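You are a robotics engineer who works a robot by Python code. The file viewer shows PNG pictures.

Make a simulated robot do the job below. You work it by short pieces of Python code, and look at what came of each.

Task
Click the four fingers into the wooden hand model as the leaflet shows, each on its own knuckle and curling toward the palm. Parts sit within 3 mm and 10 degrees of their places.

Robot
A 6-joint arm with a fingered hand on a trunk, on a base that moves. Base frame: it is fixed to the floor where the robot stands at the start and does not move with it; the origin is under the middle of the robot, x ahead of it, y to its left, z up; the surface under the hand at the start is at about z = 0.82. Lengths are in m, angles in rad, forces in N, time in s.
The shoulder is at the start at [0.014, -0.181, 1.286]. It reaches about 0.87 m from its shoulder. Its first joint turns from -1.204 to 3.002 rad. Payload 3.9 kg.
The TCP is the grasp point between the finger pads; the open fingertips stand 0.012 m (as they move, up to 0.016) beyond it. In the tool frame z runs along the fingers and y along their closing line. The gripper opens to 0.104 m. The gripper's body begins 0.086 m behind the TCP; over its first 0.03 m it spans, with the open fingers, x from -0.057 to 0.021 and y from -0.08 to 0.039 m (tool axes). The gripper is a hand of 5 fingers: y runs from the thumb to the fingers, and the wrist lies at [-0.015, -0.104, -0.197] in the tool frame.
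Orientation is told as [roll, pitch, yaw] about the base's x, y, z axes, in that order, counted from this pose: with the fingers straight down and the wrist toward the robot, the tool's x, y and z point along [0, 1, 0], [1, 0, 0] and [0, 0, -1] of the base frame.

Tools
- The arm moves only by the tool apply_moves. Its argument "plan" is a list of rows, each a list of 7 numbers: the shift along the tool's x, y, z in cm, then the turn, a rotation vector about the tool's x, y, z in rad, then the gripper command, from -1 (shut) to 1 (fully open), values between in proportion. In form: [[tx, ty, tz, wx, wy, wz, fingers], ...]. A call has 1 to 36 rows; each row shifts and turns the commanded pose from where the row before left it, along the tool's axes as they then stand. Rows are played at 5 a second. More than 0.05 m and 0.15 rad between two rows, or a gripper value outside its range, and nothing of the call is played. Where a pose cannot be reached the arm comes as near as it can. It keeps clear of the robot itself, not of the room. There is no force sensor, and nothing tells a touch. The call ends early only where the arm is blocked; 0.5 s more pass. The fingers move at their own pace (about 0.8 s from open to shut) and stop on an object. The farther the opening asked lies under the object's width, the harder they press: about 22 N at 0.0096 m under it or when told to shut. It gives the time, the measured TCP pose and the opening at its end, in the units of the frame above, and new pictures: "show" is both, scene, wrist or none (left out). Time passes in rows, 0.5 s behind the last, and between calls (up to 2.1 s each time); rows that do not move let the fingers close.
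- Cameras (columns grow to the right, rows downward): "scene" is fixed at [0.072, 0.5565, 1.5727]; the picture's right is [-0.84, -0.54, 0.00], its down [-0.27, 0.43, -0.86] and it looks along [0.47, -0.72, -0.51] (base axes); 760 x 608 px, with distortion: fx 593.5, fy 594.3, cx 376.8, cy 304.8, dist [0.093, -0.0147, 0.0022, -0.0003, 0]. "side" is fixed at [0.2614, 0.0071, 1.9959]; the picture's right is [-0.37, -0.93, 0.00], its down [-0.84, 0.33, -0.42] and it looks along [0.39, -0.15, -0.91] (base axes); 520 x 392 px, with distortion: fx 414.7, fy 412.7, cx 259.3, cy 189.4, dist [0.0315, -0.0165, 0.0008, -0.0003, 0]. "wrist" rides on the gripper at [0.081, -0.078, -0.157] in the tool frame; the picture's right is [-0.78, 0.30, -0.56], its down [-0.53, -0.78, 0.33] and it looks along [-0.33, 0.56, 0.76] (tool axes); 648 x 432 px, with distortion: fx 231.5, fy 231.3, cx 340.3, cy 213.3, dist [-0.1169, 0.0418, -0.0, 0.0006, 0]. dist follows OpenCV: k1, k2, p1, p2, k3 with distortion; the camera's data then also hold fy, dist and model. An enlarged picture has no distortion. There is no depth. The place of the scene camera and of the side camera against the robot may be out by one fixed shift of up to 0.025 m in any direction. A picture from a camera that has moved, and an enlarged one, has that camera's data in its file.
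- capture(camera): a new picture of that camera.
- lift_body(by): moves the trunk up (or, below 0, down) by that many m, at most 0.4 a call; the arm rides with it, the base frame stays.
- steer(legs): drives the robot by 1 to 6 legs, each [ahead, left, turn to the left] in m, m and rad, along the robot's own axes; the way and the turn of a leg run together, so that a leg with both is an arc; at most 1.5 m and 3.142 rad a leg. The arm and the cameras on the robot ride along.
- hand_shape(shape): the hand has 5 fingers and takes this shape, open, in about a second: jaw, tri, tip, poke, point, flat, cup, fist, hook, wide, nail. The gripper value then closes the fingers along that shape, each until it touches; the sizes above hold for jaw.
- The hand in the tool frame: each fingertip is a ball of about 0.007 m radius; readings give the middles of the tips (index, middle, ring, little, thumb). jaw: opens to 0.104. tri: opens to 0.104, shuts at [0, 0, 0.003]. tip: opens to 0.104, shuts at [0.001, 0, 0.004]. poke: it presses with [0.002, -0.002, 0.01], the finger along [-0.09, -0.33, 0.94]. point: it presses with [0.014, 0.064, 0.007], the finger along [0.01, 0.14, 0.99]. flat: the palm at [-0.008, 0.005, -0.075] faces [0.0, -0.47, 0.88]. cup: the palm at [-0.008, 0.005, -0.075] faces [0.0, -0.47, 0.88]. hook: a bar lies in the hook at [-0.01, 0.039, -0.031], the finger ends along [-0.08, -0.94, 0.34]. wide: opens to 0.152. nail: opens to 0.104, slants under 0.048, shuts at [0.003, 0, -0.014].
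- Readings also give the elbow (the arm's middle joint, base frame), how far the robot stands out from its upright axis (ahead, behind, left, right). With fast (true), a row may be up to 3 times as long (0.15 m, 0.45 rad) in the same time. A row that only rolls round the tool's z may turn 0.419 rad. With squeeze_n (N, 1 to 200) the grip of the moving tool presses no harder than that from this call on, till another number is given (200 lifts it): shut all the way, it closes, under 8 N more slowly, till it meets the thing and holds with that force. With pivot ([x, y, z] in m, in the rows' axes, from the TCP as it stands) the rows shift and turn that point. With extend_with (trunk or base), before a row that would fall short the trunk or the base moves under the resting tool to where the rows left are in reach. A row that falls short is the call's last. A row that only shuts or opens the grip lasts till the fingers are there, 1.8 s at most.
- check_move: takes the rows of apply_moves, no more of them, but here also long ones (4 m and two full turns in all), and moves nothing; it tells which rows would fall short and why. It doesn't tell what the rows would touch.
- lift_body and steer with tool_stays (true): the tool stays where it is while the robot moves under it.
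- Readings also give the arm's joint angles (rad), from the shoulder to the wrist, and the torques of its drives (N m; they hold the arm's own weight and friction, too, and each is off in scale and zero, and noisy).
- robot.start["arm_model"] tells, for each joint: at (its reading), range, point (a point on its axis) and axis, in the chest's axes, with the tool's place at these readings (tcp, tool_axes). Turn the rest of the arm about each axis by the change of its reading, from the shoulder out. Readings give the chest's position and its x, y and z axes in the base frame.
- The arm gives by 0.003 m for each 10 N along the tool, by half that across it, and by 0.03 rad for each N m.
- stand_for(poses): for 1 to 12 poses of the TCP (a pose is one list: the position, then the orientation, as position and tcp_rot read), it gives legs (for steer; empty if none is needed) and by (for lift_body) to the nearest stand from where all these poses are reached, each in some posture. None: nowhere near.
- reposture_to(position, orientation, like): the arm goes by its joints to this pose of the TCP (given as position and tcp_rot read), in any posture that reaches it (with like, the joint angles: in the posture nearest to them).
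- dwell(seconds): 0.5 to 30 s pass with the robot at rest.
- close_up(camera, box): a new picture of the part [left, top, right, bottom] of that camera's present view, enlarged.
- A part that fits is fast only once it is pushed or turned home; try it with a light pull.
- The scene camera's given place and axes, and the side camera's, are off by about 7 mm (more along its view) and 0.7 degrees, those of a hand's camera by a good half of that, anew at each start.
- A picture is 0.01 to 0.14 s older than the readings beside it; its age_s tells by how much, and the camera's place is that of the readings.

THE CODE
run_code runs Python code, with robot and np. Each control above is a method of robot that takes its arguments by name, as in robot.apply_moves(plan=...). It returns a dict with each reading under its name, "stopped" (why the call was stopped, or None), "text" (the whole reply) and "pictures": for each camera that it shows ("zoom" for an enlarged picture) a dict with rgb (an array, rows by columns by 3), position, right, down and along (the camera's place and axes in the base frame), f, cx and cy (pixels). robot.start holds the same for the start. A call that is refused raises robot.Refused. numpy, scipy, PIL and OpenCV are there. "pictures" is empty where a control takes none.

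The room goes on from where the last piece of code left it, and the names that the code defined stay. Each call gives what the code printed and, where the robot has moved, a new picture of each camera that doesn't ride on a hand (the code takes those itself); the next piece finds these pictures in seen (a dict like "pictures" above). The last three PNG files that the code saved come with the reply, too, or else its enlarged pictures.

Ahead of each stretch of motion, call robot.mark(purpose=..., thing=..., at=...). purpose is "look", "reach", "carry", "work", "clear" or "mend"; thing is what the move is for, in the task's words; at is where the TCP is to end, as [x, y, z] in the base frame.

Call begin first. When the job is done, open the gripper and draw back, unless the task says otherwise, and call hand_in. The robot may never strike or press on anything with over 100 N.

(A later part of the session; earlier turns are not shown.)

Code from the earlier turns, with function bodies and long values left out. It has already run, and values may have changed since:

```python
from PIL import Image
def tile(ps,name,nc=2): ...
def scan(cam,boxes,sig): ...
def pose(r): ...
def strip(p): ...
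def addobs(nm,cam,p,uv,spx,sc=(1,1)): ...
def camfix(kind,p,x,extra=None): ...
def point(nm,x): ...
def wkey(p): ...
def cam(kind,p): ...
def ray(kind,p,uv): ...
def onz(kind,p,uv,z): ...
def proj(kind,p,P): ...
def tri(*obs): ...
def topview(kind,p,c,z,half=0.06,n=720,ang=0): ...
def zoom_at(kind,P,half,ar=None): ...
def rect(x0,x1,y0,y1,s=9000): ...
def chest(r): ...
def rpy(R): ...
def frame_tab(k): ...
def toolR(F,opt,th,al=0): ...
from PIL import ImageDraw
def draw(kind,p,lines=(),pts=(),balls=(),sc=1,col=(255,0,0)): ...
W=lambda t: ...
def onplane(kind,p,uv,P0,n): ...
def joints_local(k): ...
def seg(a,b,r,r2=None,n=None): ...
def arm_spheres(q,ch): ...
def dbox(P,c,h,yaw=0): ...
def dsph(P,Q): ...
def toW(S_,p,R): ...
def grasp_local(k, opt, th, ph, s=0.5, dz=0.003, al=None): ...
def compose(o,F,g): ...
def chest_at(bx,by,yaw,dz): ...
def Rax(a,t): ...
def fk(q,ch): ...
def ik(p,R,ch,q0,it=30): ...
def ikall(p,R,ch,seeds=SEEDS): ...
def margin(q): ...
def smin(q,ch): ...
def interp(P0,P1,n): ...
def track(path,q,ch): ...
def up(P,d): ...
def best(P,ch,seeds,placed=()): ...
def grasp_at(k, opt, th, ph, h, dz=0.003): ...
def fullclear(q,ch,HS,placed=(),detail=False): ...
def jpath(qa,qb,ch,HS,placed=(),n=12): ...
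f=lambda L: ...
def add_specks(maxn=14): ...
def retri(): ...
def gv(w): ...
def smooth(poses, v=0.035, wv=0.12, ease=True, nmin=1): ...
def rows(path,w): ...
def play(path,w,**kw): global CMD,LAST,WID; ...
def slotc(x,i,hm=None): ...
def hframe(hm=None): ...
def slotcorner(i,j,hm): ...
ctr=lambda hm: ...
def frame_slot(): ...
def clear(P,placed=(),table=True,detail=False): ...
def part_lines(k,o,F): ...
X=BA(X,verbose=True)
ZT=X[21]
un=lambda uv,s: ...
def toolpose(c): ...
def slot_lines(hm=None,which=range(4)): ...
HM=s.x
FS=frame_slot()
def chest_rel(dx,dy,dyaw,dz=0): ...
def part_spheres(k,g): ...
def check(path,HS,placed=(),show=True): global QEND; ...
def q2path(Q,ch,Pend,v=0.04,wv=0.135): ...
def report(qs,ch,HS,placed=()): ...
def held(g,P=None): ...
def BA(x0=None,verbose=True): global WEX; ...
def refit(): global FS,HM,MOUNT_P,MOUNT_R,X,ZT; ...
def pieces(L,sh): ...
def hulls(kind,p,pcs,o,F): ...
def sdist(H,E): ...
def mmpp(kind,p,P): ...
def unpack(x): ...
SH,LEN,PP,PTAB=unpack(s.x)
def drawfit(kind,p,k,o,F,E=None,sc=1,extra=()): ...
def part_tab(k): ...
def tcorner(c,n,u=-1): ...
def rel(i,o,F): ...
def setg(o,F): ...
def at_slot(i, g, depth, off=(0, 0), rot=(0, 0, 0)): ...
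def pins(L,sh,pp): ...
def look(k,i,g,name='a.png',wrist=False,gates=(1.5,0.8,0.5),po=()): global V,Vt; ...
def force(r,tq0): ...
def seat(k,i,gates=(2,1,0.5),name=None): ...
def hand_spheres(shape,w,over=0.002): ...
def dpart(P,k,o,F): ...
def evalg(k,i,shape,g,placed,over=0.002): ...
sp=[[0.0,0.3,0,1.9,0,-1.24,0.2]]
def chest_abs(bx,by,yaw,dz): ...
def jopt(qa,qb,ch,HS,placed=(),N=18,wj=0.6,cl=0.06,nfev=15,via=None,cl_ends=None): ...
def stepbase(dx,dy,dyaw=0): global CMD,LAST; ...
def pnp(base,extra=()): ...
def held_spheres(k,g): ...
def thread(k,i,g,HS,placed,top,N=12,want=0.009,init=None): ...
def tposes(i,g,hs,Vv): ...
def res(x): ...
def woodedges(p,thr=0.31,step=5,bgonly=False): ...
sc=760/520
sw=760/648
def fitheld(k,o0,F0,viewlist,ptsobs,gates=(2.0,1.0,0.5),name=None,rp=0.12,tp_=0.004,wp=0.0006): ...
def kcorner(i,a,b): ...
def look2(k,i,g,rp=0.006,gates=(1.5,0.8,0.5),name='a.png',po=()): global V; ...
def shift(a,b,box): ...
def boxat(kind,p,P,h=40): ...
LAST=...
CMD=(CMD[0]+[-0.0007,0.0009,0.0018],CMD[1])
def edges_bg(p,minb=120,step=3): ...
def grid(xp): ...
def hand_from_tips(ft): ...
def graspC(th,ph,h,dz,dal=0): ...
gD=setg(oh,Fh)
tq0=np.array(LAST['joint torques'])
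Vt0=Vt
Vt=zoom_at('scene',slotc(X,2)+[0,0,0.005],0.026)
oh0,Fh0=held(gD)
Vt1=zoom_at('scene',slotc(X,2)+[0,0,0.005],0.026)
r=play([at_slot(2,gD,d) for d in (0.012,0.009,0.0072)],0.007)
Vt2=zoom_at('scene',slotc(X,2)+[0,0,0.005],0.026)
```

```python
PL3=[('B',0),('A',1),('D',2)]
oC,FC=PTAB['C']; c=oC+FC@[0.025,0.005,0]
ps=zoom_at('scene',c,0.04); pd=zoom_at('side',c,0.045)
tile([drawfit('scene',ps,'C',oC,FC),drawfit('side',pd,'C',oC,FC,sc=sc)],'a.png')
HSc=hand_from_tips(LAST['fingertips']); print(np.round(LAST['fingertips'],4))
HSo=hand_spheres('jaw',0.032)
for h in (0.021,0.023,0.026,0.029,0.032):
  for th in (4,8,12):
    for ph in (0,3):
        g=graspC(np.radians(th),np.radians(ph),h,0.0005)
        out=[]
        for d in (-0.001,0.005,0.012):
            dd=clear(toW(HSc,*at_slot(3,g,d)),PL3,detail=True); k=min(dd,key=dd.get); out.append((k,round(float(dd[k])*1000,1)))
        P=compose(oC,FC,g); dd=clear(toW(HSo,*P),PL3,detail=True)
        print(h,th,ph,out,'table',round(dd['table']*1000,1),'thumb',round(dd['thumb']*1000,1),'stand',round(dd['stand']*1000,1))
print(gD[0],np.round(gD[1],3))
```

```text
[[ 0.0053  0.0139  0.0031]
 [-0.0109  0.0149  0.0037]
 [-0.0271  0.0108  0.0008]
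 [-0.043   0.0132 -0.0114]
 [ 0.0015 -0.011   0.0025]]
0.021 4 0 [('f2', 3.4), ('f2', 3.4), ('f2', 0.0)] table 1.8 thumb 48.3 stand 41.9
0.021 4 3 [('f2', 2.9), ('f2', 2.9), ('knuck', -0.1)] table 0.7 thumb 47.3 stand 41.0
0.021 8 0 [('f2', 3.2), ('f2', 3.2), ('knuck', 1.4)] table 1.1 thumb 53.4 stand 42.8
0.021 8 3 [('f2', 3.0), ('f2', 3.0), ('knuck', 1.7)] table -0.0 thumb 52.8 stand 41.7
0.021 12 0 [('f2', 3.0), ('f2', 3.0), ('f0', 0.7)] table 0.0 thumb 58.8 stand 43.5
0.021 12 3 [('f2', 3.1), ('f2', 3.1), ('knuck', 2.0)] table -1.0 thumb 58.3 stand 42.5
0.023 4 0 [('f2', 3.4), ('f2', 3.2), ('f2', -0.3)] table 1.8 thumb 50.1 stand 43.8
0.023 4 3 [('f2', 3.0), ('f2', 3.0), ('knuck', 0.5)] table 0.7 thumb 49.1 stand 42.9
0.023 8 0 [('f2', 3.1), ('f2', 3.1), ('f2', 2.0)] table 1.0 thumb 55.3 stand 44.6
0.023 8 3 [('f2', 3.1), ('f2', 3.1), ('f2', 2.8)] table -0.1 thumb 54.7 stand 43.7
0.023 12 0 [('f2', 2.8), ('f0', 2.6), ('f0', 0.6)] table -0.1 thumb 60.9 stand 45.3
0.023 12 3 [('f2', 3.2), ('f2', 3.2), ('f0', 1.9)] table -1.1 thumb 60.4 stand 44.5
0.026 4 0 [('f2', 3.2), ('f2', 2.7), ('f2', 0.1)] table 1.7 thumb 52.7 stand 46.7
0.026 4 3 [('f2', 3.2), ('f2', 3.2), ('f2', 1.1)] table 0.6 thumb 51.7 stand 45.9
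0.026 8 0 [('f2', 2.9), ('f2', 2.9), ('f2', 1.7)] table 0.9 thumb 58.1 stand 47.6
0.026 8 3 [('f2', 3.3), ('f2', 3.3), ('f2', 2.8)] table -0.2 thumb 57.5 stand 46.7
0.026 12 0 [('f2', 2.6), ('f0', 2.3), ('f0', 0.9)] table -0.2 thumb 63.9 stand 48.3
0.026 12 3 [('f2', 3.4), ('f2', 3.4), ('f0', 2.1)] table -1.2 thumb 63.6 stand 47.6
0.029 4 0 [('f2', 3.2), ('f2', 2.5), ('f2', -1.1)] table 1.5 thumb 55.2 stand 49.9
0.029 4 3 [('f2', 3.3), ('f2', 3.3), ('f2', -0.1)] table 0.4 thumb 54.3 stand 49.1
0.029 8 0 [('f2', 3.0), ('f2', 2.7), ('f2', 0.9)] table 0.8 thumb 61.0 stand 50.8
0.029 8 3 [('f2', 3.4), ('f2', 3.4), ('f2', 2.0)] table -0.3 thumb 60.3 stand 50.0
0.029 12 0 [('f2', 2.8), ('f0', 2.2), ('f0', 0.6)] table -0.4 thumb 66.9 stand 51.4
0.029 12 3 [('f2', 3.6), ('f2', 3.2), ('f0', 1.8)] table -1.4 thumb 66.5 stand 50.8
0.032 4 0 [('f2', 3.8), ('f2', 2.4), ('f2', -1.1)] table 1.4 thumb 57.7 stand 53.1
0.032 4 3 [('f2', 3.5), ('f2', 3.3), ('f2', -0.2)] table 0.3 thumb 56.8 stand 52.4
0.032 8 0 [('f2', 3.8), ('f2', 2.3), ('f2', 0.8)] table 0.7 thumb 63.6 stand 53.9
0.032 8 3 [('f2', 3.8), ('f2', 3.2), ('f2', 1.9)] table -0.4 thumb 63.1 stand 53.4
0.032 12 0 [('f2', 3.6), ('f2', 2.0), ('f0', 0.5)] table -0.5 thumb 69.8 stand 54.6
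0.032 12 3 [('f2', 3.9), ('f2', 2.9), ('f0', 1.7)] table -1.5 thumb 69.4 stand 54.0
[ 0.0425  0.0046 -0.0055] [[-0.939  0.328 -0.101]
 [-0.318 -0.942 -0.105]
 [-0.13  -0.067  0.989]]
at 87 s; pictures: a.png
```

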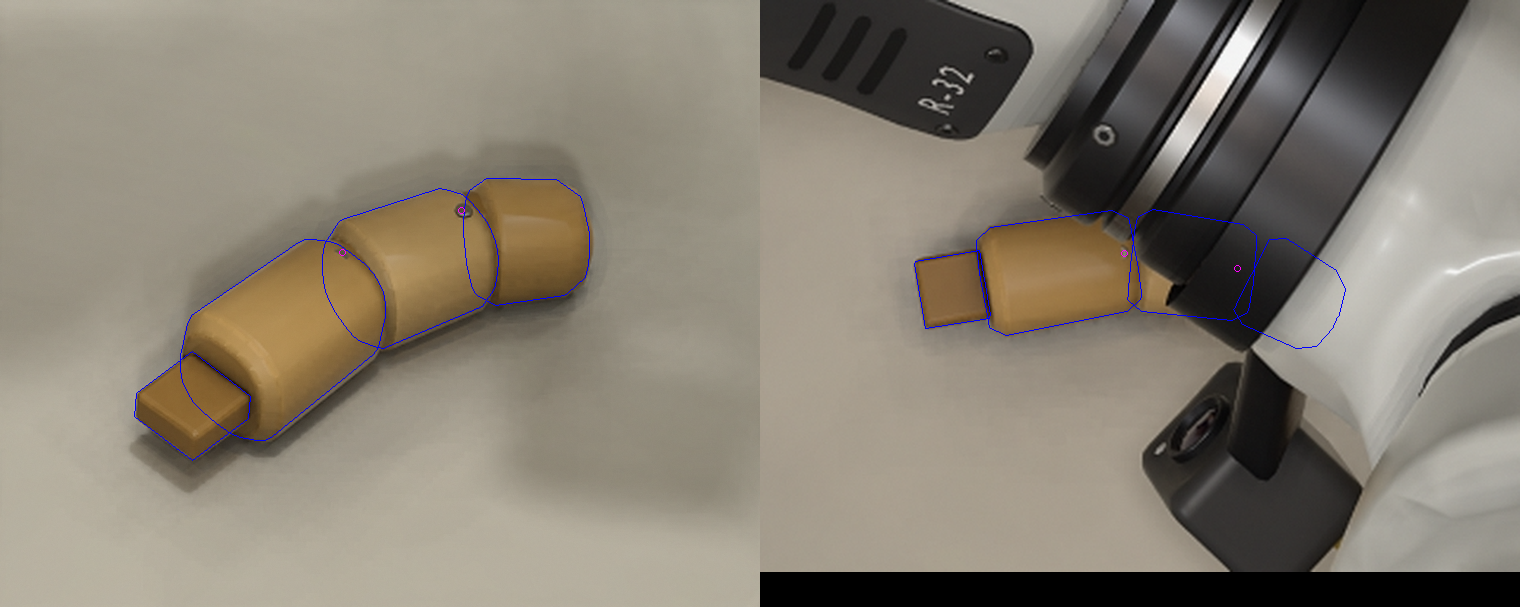

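```python
Rh=hframe()[1]; ch=chest(LAST); q0=np.array(LAST['joint angles'])
N0=at_slot(2,gD,0.0101)
for w in (0.025,0.032,0.04,0.046,0.052):
    H_=hand_spheres('jaw',w)
    for off in ([0,0,0],[0,0.003,0.003],[0,-0.003,0.003]):
        o_=[]
        for s in (0,0.012,0.025,0.04,0.055,0.07,0.085):
            P=up(N0,Rh@(np.array([-s,0,s*0.1])+np.array(off)*min(1,s/0.02)))
            dd=clear(toW(H_,*P),PL3,detail=True); k=min(dd,key=dd.get); o_.append((k,round(float(dd[k])*1000,1)))
        print(w,off,o_)
gC0=graspC(np.radians(8),np.radians(2),0.025,0.0005)
PC=compose(oC,FC,gC0); HC=up(PC,[0,0,0.04])
qC,e=ik(*PC,ch,sp[0]); qH,e2=ik(*HC,ch,qC); print(qC.round(2),e,qH.round(2),e2,PC[0])
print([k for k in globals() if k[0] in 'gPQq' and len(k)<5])
```

```text
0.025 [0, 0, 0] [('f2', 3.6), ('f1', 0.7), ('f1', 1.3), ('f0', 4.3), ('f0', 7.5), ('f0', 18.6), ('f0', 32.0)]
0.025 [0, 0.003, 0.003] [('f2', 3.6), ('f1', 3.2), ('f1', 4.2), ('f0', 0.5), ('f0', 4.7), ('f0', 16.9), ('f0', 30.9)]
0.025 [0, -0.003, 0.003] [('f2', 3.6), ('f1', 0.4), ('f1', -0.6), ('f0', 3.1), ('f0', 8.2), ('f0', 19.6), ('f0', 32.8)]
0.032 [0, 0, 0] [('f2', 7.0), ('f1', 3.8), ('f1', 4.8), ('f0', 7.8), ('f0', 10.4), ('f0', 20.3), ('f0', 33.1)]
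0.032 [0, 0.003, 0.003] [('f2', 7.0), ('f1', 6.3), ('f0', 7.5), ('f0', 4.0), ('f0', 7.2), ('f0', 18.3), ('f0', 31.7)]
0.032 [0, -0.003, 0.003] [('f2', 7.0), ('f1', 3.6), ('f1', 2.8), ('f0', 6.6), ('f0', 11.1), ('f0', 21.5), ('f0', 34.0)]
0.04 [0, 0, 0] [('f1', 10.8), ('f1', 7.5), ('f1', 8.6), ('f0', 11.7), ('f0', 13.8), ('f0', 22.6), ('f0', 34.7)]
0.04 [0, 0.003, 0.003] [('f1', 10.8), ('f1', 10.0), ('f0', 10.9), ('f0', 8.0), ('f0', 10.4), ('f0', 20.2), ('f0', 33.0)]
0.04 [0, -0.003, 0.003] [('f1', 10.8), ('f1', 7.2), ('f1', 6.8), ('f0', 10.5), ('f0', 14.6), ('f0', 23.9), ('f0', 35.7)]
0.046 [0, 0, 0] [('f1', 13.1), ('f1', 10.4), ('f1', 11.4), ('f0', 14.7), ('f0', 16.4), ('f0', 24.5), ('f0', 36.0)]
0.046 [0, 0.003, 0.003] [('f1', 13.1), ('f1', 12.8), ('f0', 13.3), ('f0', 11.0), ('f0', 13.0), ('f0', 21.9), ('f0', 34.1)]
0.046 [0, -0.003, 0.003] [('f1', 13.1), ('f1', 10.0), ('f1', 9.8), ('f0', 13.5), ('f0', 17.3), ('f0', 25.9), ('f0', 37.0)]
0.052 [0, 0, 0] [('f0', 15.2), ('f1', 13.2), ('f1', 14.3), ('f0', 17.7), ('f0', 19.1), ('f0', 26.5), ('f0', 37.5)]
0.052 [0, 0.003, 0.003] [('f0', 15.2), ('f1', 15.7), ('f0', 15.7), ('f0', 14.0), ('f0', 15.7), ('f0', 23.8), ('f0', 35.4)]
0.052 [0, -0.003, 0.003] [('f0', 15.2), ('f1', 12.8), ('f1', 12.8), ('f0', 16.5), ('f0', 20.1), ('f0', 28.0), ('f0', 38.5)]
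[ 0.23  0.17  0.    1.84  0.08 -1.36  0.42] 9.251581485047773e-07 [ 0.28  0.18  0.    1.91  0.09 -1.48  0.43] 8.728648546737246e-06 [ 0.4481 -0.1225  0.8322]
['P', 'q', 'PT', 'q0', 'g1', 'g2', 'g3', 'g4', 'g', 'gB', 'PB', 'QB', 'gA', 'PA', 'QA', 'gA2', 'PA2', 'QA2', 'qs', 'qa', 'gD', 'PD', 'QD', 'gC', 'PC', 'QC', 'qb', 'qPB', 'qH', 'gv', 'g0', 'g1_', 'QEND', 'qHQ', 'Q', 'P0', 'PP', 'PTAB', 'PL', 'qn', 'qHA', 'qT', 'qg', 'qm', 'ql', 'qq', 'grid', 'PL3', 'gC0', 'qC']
at 87 s; pictures: none, as the robot has not moved
```

```python
H46=hand_spheres('jaw',0.046)
Wd=[up(N0,Rh@np.array(v)) for v in ([-0.012,0.001,0.001],[-0.04,0.001,0.004],[-0.075,0,0.008])]
qs=track([N0]+Wd,q0,ch); qa=qs[-1]
import time; t0=time.time()
Q=jopt(qa,qH,ch,H46,PL3,N=18,cl=0.06,nfev=20); print(time.time()-t0)
p2,qs2=q2path(Q,ch,HC)
print(report(qs2,ch,H46,PL3),len(p2))
```

```text
8.798955202102661
[ 0.11  0.63  2.16  1.4  -0.55 -1.75] [ 0.489 -0.052  1.051] f0 37 -0.68
[ 0.08  0.72  2.24  1.28 -0.59 -1.48] [ 0.471 -0.054  1.055] f0 55 -0.6
[ 0.06  0.78  2.28  1.18 -0.63 -1.24] [ 0.458 -0.061  1.053] f0 60 -0.55
[ 0.06  0.83  2.3   1.09 -0.67 -1.03] [ 0.451 -0.072  1.049] f0 59 -0.51
[ 0.05  0.86  2.31  1.01 -0.72 -0.84] [ 0.446 -0.084  1.044] f0 58 -0.49
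[ 0.06  0.87  2.31  0.93 -0.77 -0.68] [ 0.444 -0.099  1.039] f0 58 -0.49
[ 0.07  0.86  2.29  0.87 -0.82 -0.53] [ 0.446 -0.114  1.034] thumb 62 -0.52
[ 0.09  0.84  2.27  0.8  -0.87 -0.41] [ 0.448 -0.128  1.029] thumb 61 -0.56
[ 0.1   0.81  2.25  0.74 -0.92 -0.29] [ 0.45  -0.14   1.021] thumb 61 -0.62
[ 0.12  0.77  2.22  0.68 -0.98 -0.19] [ 0.451 -0.15   1.011] thumb 61 -0.7
[ 0.13  0.72  2.19  0.62 -1.04 -0.1 ] [ 0.452 -0.157  0.998] thumb 61 -0.79
[ 0.15  0.66  2.17  0.56 -1.09 -0.02] [ 0.452 -0.161  0.983] thumb 61 -0.9
[ 0.16  0.6   2.14  0.5  -1.15  0.06] [ 0.452 -0.163  0.967] thumb 61 -1.02
[ 0.18  0.53  2.1   0.44 -1.21  0.13] [ 0.452 -0.163  0.95 ] thumb 62 -1.16
[ 0.2   0.46  2.07  0.37 -1.27  0.2 ] [ 0.451 -0.161  0.932] thumb 63 -1.31
[ 0.22  0.39  2.03  0.3  -1.33  0.26] [ 0.451 -0.156  0.915] thumb 62 -1.47
[ 0.24  0.31  1.98  0.22 -1.39  0.33] [ 0.45  -0.148  0.898] thumb 59 -1.65
[ 0.27  0.23  1.94  0.14 -1.45  0.39] [ 0.449 -0.134  0.881] thumb 49 -1.83
[ 0.28  0.18  1.91  0.09 -1.48  0.43] [ 0.448 -0.123  0.872] table 40 -1.94
0.03697368544174198 19
at 87 s; pictures: none, as the robot has not moved
```

```python
pA=[N0,N0]+Wd; wA=[0.007,0.046,0.046,0.046,0.046]
wB=list(np.linspace(0.046,0.032,len(p2)))
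full=pA+p2; wf=wA+wB
c1=check(full[1:],H46,PL3)
cm=robot.check_move(plan=rows(full,wf)); print(cm['text'][:400])
Vm0=zoom_at('scene',np.r_[HM[:2],0.86],0.07)
ok=c1>0.008 and 'short' not in cm['text'].lower().replace('no row falls short','').replace('none falls short','')
print(ok)
```

```text
23 rows; clear [('f1', 13.1), ('f1', 11.1), ('f0', 13.8), ('f0', 28.0), ('f0', 37.0), ('f0', 54.9), ('f0', 60.5), ('f0', 58.9), ('f0', 57.9), ('f0', 58.1), ('thumb', 61.8), ('thumb', 60.7), ('thumb', 60.8), ('thumb', 60.8), ('thumb', 60.8), ('thumb', 60.9), ('thumb', 61.5), ('thumb', 62.1), ('thumb', 62.5), ('thumb', 62.0), ('thumb', 58.6), ('thumb', 49.2), ('table', 40.2)] margin 0.2 smin 0.037 qend [ 0.28  0.18  0.    1.91  0.09 -1.48  0.43]
every row is in reach
fingertips at the last pose, as now bent (base frame): [[0.463, -0.122, 0.87], [0.458, -0.137, 0.867], [0.448, -0.151, 0.868], [0.443, -0.168, 0.877], [0.438, -0.116, 0.87]]
True
at 87 s; pictures: scene, side, 481_zoom.png
```

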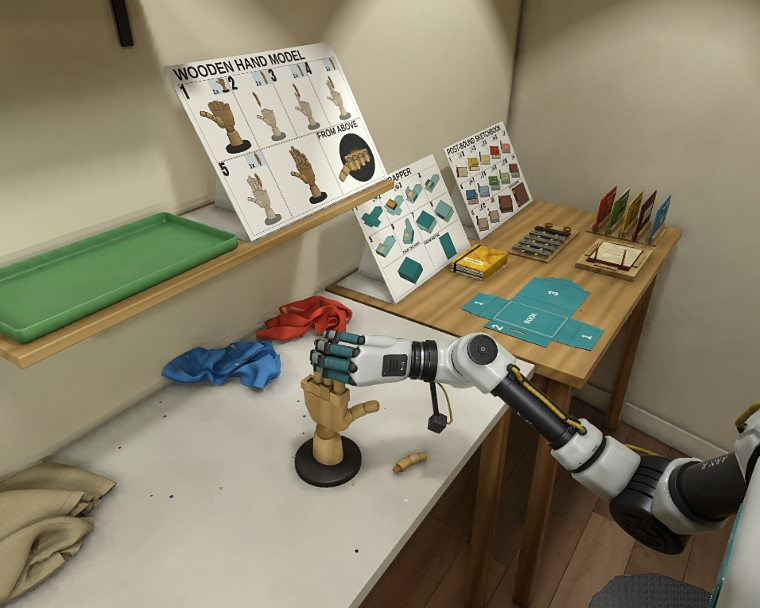

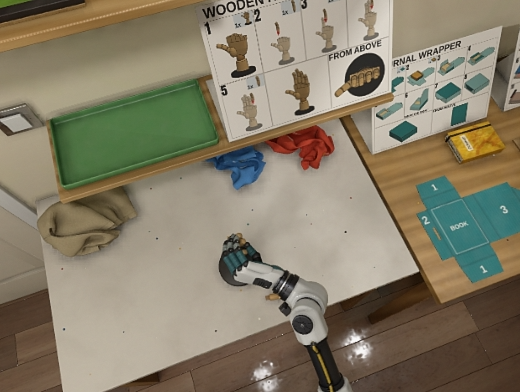

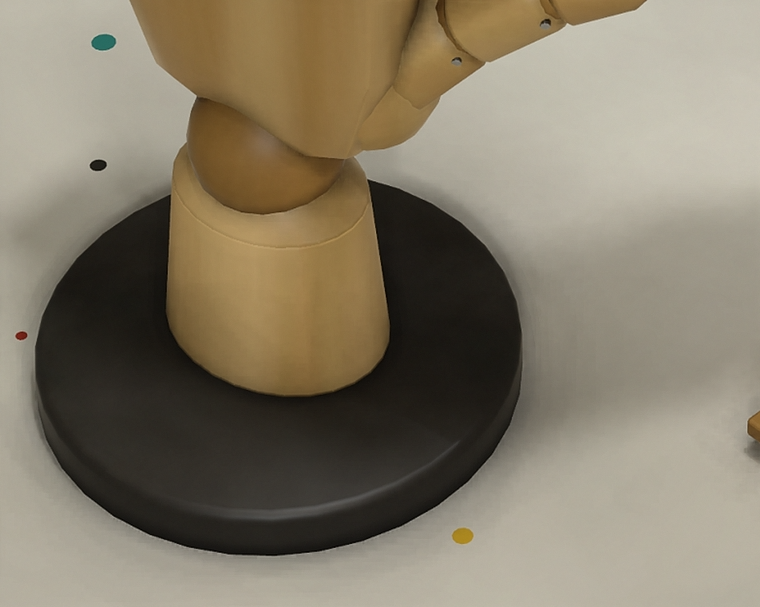

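```python
robot.mark(purpose='clear',thing='ring finger',at=Wd[-1][0].tolist())
r=play(pA,wA)
if not r['stopped']:
    robot.mark(purpose='reach',thing='little finger',at=PC[0].tolist())
    r=play(p2,wB)
Vm1=zoom_at('scene',np.r_[HM[:2],0.86],0.07); print('model shift',shift(Vm0,Vm1,(30,200,400,570)))
for k,i in PL3: seat(k,i)
wb=add_specks(); tp=pnp(wb)
print(np.round(LAST['fingertips'],4))
Vw=zoom_at('wrist',PC[0],0.05)
ps=zoom_at('scene',PC[0]+[0,0,0.02],0.05)
tile([drawfit('wrist',Vw,'C',oC,FC,sc=sw),drawfit('scene',ps,'C',oC,FC),zoom_at('scene',slotc(X,2)+[0,0,0.03],0.07),zoom_at('side',slotc(X,2)+[0,0,0.04],0.05)],'a.png')
```

```text
t 89.9 stopped None pos [ 0.4994 -0.0511  1.0428] err mm [-2.2 -0.2  1.2] rot err deg [-0.01 -0.    0.15] width 0.0467 q [ 0.12  0.56  0.    2.11  1.44 -0.54 -1.91] chest [-0.0699, 0.1795, 1.228]
t 94.2 stopped None pos [ 0.4475 -0.1208  0.8721] err mm [-0.6  1.7 -0.1] rot err deg [-0.14 -0.14  0.05] width 0.0323 q [ 0.28  0.17  0.    1.92  0.08 -1.48  0.42] chest [-0.0685, 0.1811, 1.2277]
model shift (0, 0, 0.993)
fit dx [0.07 0.03 0.51] rot [ 0.08  0.51 -1.39] wrist off [-0.  0.  0.] sd [0.29 0.37 0.23] [0.33 0.4  1.23] n [130, 40]
tenon end (row,back,up) mm [ -0.03   0.04 -10.14] shoulder [0.06 0.03 0.51] rot deg (row,back,up) [ 0.04  0.52 -1.39]
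fit dx [0.21 0.28 0.63] rot [ 0.36 -0.18  2.54] wrist off [ 0. -0.  0.] sd [0.33 0.41 0.24] [0.31 0.32 0.94] n [108, 43]
tenon end (row,back,up) mm [  0.21   0.36 -10.01] shoulder [0.18 0.29 0.63] rot deg (row,back,up) [ 0.37 -0.15  2.54]
fit dx [-0.07  0.19  0.53] rot [ 0.39  1.31 -3.61] wrist off [-0.  0. -0.] sd [0.57 0.65 0.38] [0.55 0.64 1.5 ] n [77, 30]
tenon end (row,back,up) mm [ -0.33   0.25 -10.11] shoulder [-0.08  0.19  0.53] rot deg (row,back,up) [ 0.29  1.33 -3.61]
6 [('b1', [0.3, 2.0]), ('y1', [0.6, 2.2]), ('w2', [1.0, 0.8]), ('y2', [1.2, 1.5]), ('w3', [2.2, 2.6]), ('y3', [2.3, 2.7])]
extra [ 0.5539  0.9653  1.5664  0.5281 -0.1518  1.4438] tool-CMD mm [0.63 2.06 0.55] [-0.06 -0.19  0.17]
[[ 0.0062  0.0236  0.0033]
 [-0.0118  0.0226  0.0043]
 [-0.0274  0.0232  0.0001]
 [-0.0434  0.026  -0.0121]
 [ 0.0003 -0.0243  0.0033]]
at 94 s; pictures: scene, side, a.png
```

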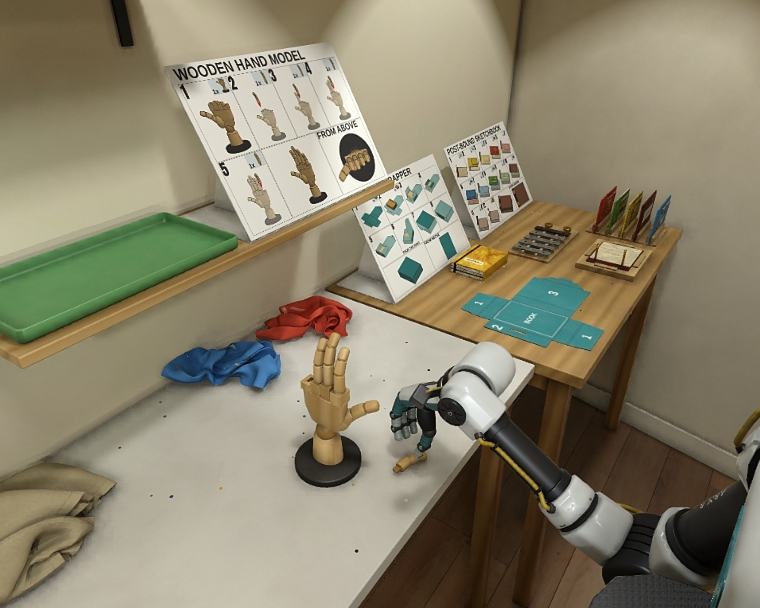

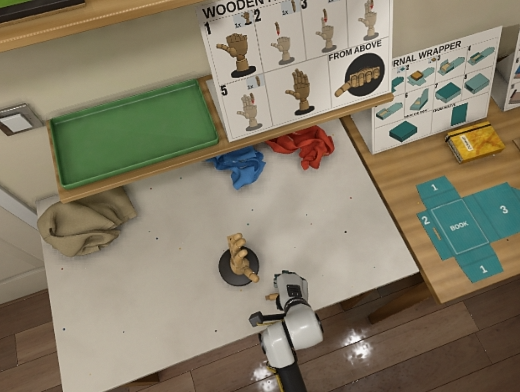

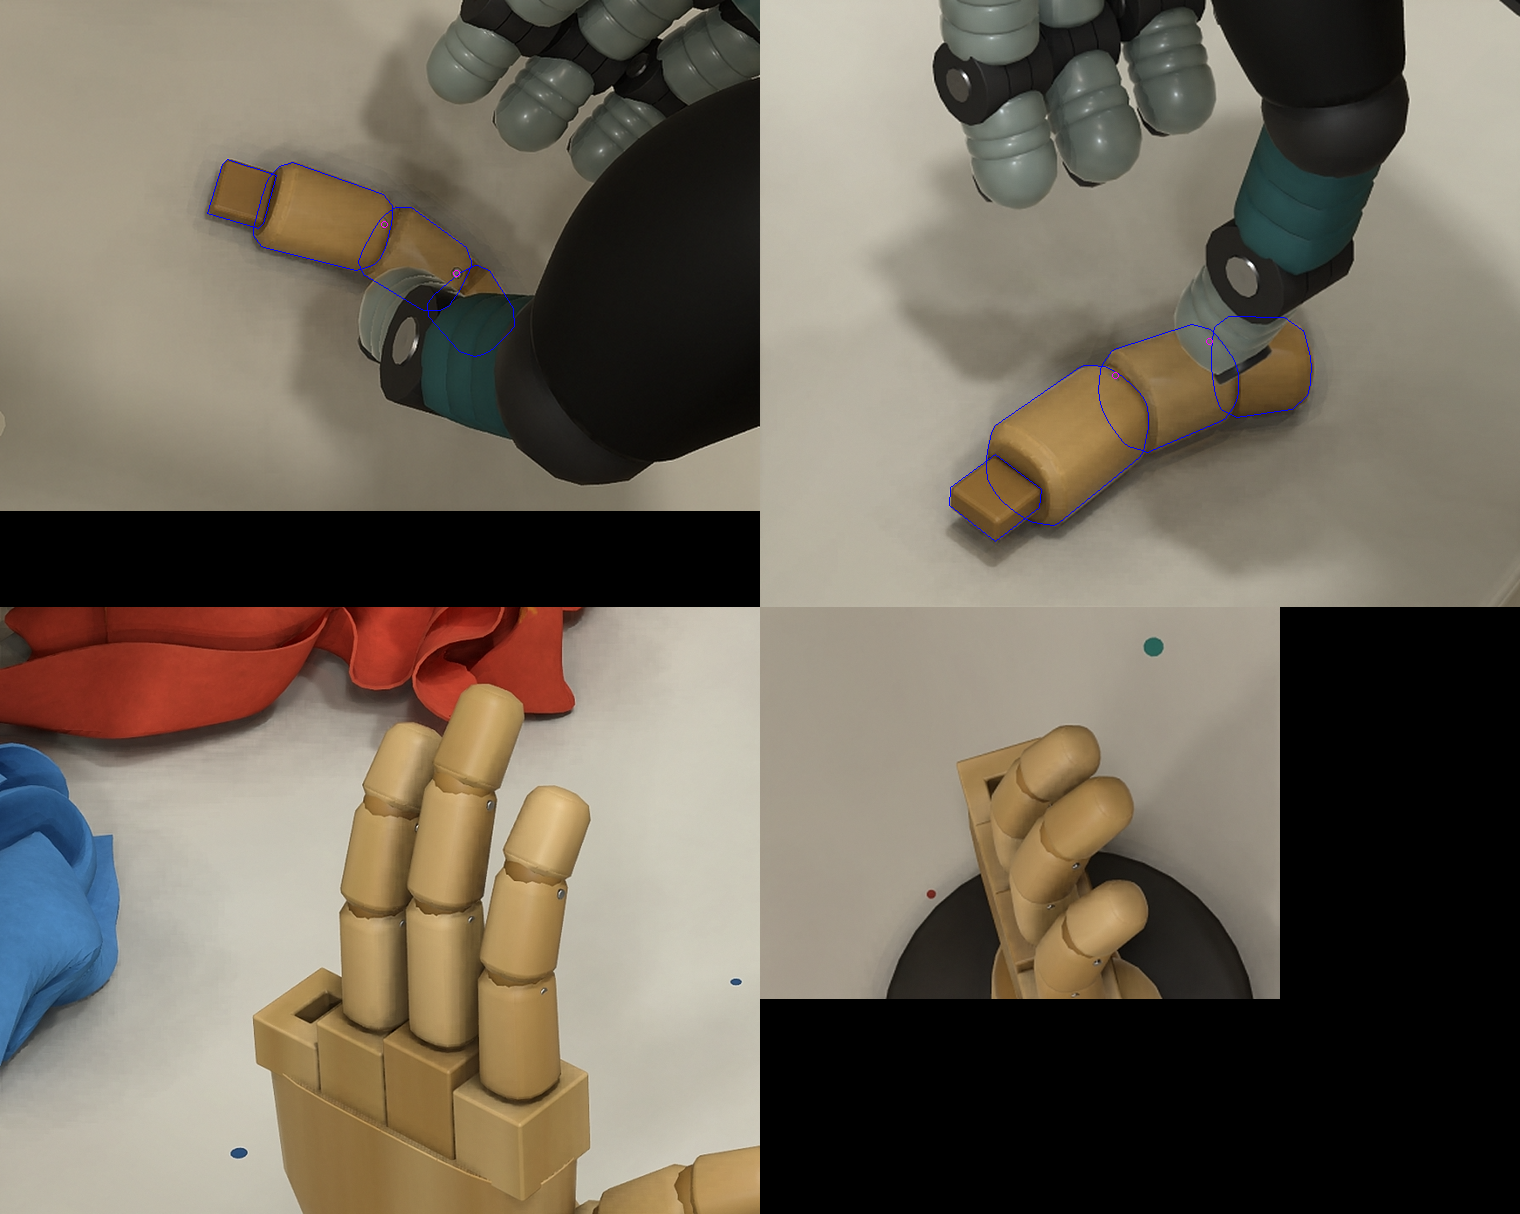

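```python
ft=np.array(LAST['fingertips'])
im=Image.fromarray(ps['rgb']); d=ImageDraw.Draw(im)
for P,col in ((tp,(255,0,0)),(CMD,(0,0,255))):
    W_=ft@P[1].T+P[0]
    for w_ in W_:
        u,v=proj('scene',ps,w_)[0]; rr=7/mmpp('scene',ps,w_)
        d.ellipse([u-rr,v-rr,u+rr,v+rr],outline=col)
im=im.resize((1520,1214),Image.LANCZOS); im.save('a.png')
off=tp[0]-CMD[0]
PCc=(PC[0]-off,PC[1])
W_=ft@PC[1].T+PC[0]; print('tips in part frame at grasp',((W_-oC)@FC*1000).round(1),'z above table',((W_[:,2]-ZT)*1000).round(1))
```

```text
tips in part frame at grasp [[ 22.7 -21.2  -0.8]
 [ 39.9 -16.9   2.6]
 [ 55.8 -14.7   0.7]
 [ 73.6 -14.7  -9.1]
 [ 19.9  27.   -1.6]] z above table [10.   6.1  7.7 17.1  8.8]
at 94 s; pictures: a.png
```

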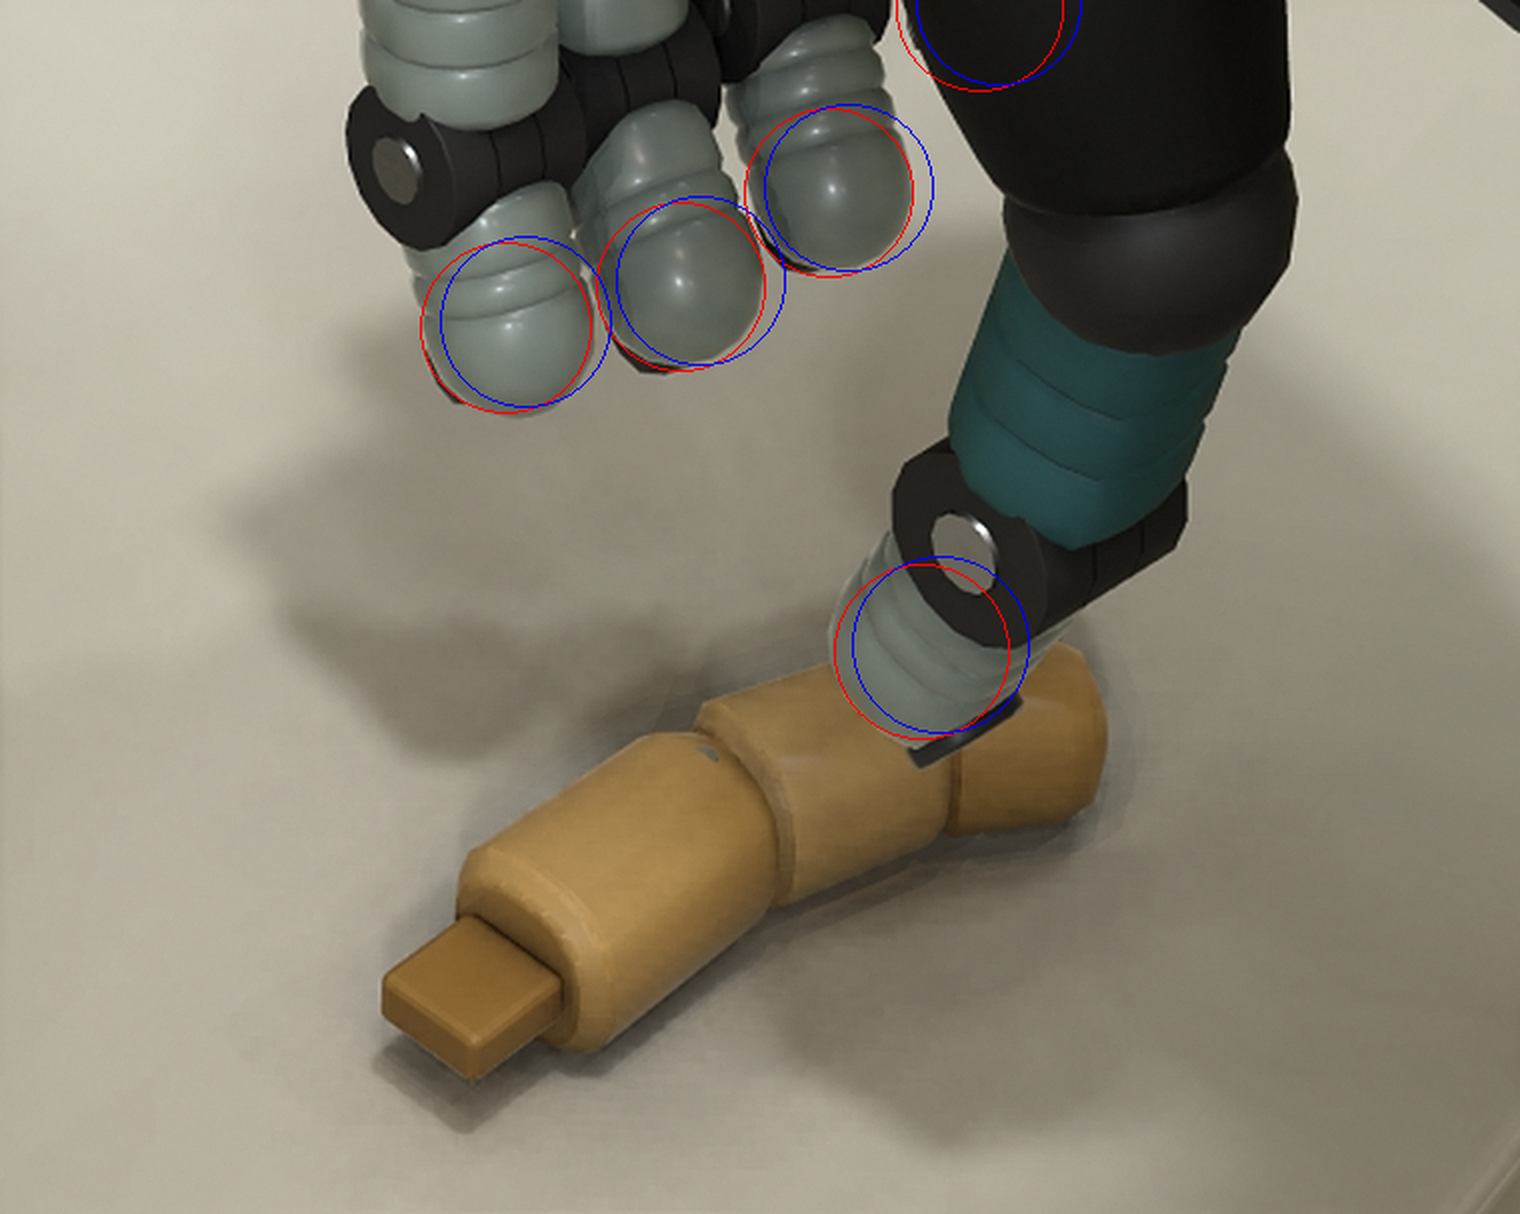

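```python
PCc=(PC[0]-off+[0,0,0.0003],PC[1])
path=[up(PCc,[0,0,z]) for z in (0.024,0.009,0.002,0,0,0,0)]
check(path[:4],hand_spheres('jaw',0.032),PL3)
r=play(path,[0.032,0.032,0.032,0.032,0.022,0.014,0.007])
print(np.round(LAST['fingertips'],4))
wb=add_specks(); tp=pnp(wb)
Vw=zoom_at('wrist',PC[0],0.05); ps=zoom_at('scene',PC[0]+[0,0.005,0.0],0.045); pd=zoom_at('side',PC[0]+[0,0.01,0.0],0.045)
tile([drawfit('wrist',Vw,'C',oC,FC,sc=sw),drawfit('scene',ps,'C',oC,FC),drawfit('side',pd,'C',oC,FC,sc=sc)],'a.png')
```

```text
4 rows; clear [('table', 24.0), ('table', 9.0), ('table', 2.0), ('table', -0.0)] margin 0.58 smin 0.088 qend [ 0.23  0.18  0.    1.83  0.08 -1.36  0.42]
t 97.0 stopped None pos [ 0.4464 -0.1246  0.8328] err mm [-1.1  0.   0.9] rot err deg [-0.14 -0.14  0.05] width 0.0195 q [ 0.23  0.16  0.    1.84  0.07 -1.36  0.42] chest [-0.0687, 0.181, 1.2277]
[[ 0.0059  0.0151  0.0029]
 [-0.0102  0.016   0.0033]
 [-0.027   0.0131  0.    ]
 [-0.0431  0.0151 -0.0115]
 [ 0.001  -0.0103  0.0011]]
6 [('r1', [0.2, 0.5]), ('b1', [0.2, 0.5]), ('y1', [0.2, 0.4]), ('b2', [0.1, 0.4]), ('g2', [0.1, 0.4]), ('y2', [-0.0, 0.6])]
extra [ 0.7581  0.1141  0.0845  0.1064  0.3954 -0.1788] tool-CMD mm [1.31 1.3  0.83] [-0.05 -0.21  0.15]
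at 97 s; pictures: scene, side, a.png
```

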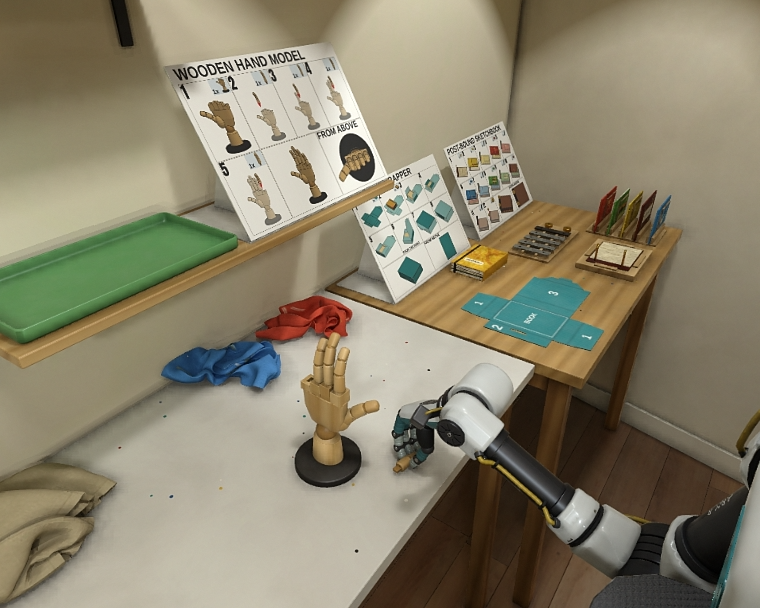

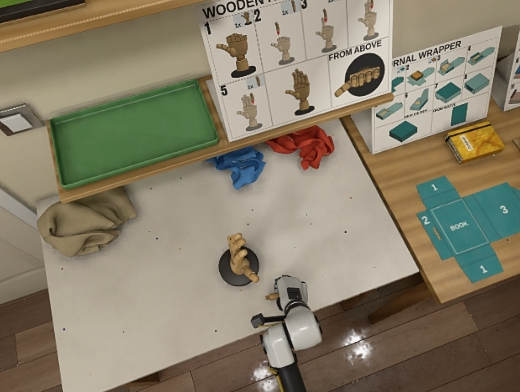

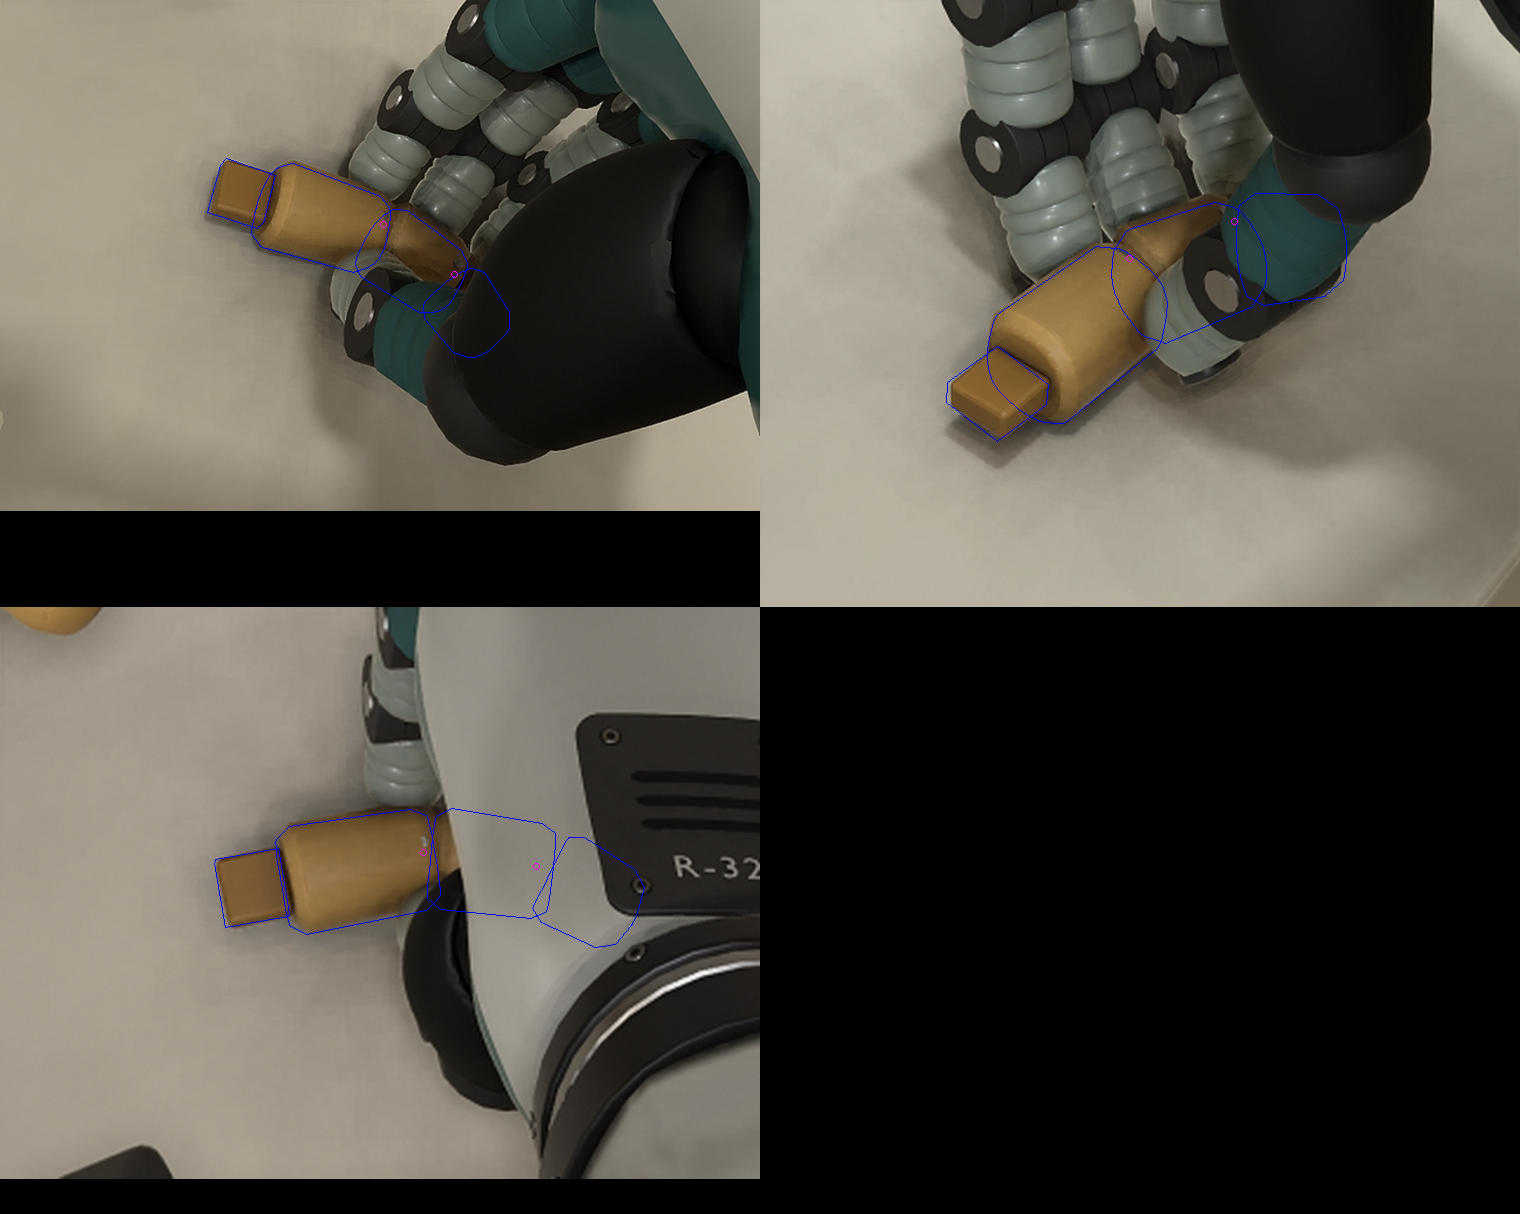

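```python
oh,Fh=fitheld('C',oC,FC,[('scene',ps,None),('side',pd,None),('wrist',Vw,None)],[],gates=(1.5,0.8,0.5),name='a.png',rp=0.05)
gC=setg(oh,Fh); gCt=(Fh.T@(tp[0]-oh),Fh.T@tp[1])
print(np.round(gCt[0],4),np.round(gCt[1],3)); print(np.round(gC0[0],4),np.round(gC0[1],3))
HS=hand_from_tips(LAST['fingertips'])
for d in (-0.001,0.005,0.0101,0.012):
    dd=clear(toW(HS,*at_slot(3,gCt,d)),PL3,detail=True); print(d,{k:round(float(v)*1000,1) for k,v in dd.items()})
t0=time.time(); hs,Vv=thread('C',3,gCt,HS,PL3,0.095,N=13); print(time.time()-t0)
```

```text
fit dx [ 0.14 -0.46 -0.03] rot [2.46 4.91 2.53] wrist off [ 0.17  0.4  -0.01] sd [0.09 0.13 0.2 ] [0.8  2.02 0.49] n [77, 56, 54]
[ 0.0249  0.004  -0.005 ] [[-0.97   0.215 -0.115]
 [-0.205 -0.974 -0.092]
 [-0.132 -0.066  0.989]]
[ 0.025   0.0031 -0.004 ] [[-0.974  0.178 -0.143]
 [-0.181 -0.984  0.009]
 [-0.139  0.035  0.99 ]]
-0.001 {'table': 97.3, 'shelf': 169.5, 'knuck': 16.2, 'stand': 85.5, 'thumb': 29.1, 'f0': 3.8, 'f1': 6.6, 'f2': 1.8}
0.005 {'table': 91.3, 'shelf': 172.5, 'knuck': 11.5, 'stand': 79.7, 'thumb': 23.2, 'f0': 3.0, 'f1': 3.7, 'f2': 1.8}
0.0101 {'table': 86.2, 'shelf': 175.2, 'knuck': 7.2, 'stand': 74.8, 'thumb': 18.2, 'f0': 1.6, 'f1': 0.7, 'f2': 0.9}
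0.012 {'table': 84.3, 'shelf': 176.3, 'knuck': 5.5, 'stand': 73.0, 'thumb': 16.3, 'f0': 1.4, 'f1': -0.3, 'f2': 0.2}
1.5 [0. 0. 0. 0. 0.] [3.9 6.9 1.8 4.3 5.5]
5.3 [0.2 2.2 0.9 0.5 1.2] [3.9 7.6 3.3 4.5 8.2]
10.5 [0.4 2.1 3.  0.6 0.8] [4.3 6.6 3.9 4.9 9.7]
16.5 [ 1.4  0.8  5.5  1.1 -2.2] [ 5.   7.5  4.4  5.9 13.6]
22.9 [ 2.1 -0.4  8.3  2.7 -4.9] [ 5.2  8.6  5.   7.1 18.8]
29.8 [ 1.1 -0.2 13.4  6.8 -3.4] [ 4.6  6.9  5.6  7.6 24. ]
37.1 [ 0.6 -2.6 18.6 13.4 -4.2] [ 6.4  6.7  6.9  8.8 30.2]
44.6 [ 0.9 -5.  23.8 15.1 -7.1] [ 9.1  8.5  8.4  9.4 37.1]
52.5 [ 0.9 -6.5 28.5 13.6 -8.9] [11.1  9.9  9.6  9.1 44.3]
60.5 [  1.3  -6.8  31.4  11.9 -10.2] [12.2 12.9 11.   8.9 52. ]
68.9 [  1.1  -6.6  32.7  10.7 -10.8] [14.2 10.4 13.7  9.1 60. ]
77.4 [  1.2  -6.4  33.2  10.  -11. ] [18.4 10.1 18.6 12.5 68.4]
86.1 [  1.5  -6.4  33.3   9.6 -10.8] [24.2 12.5 24.9 15.4 77.1]
95.0 [  1.7  -6.3  33.3   9.3 -10.7] [30.8 17.3 31.9 20.8 85.9]
7.560621976852417
at 97 s; pictures: a.png
```

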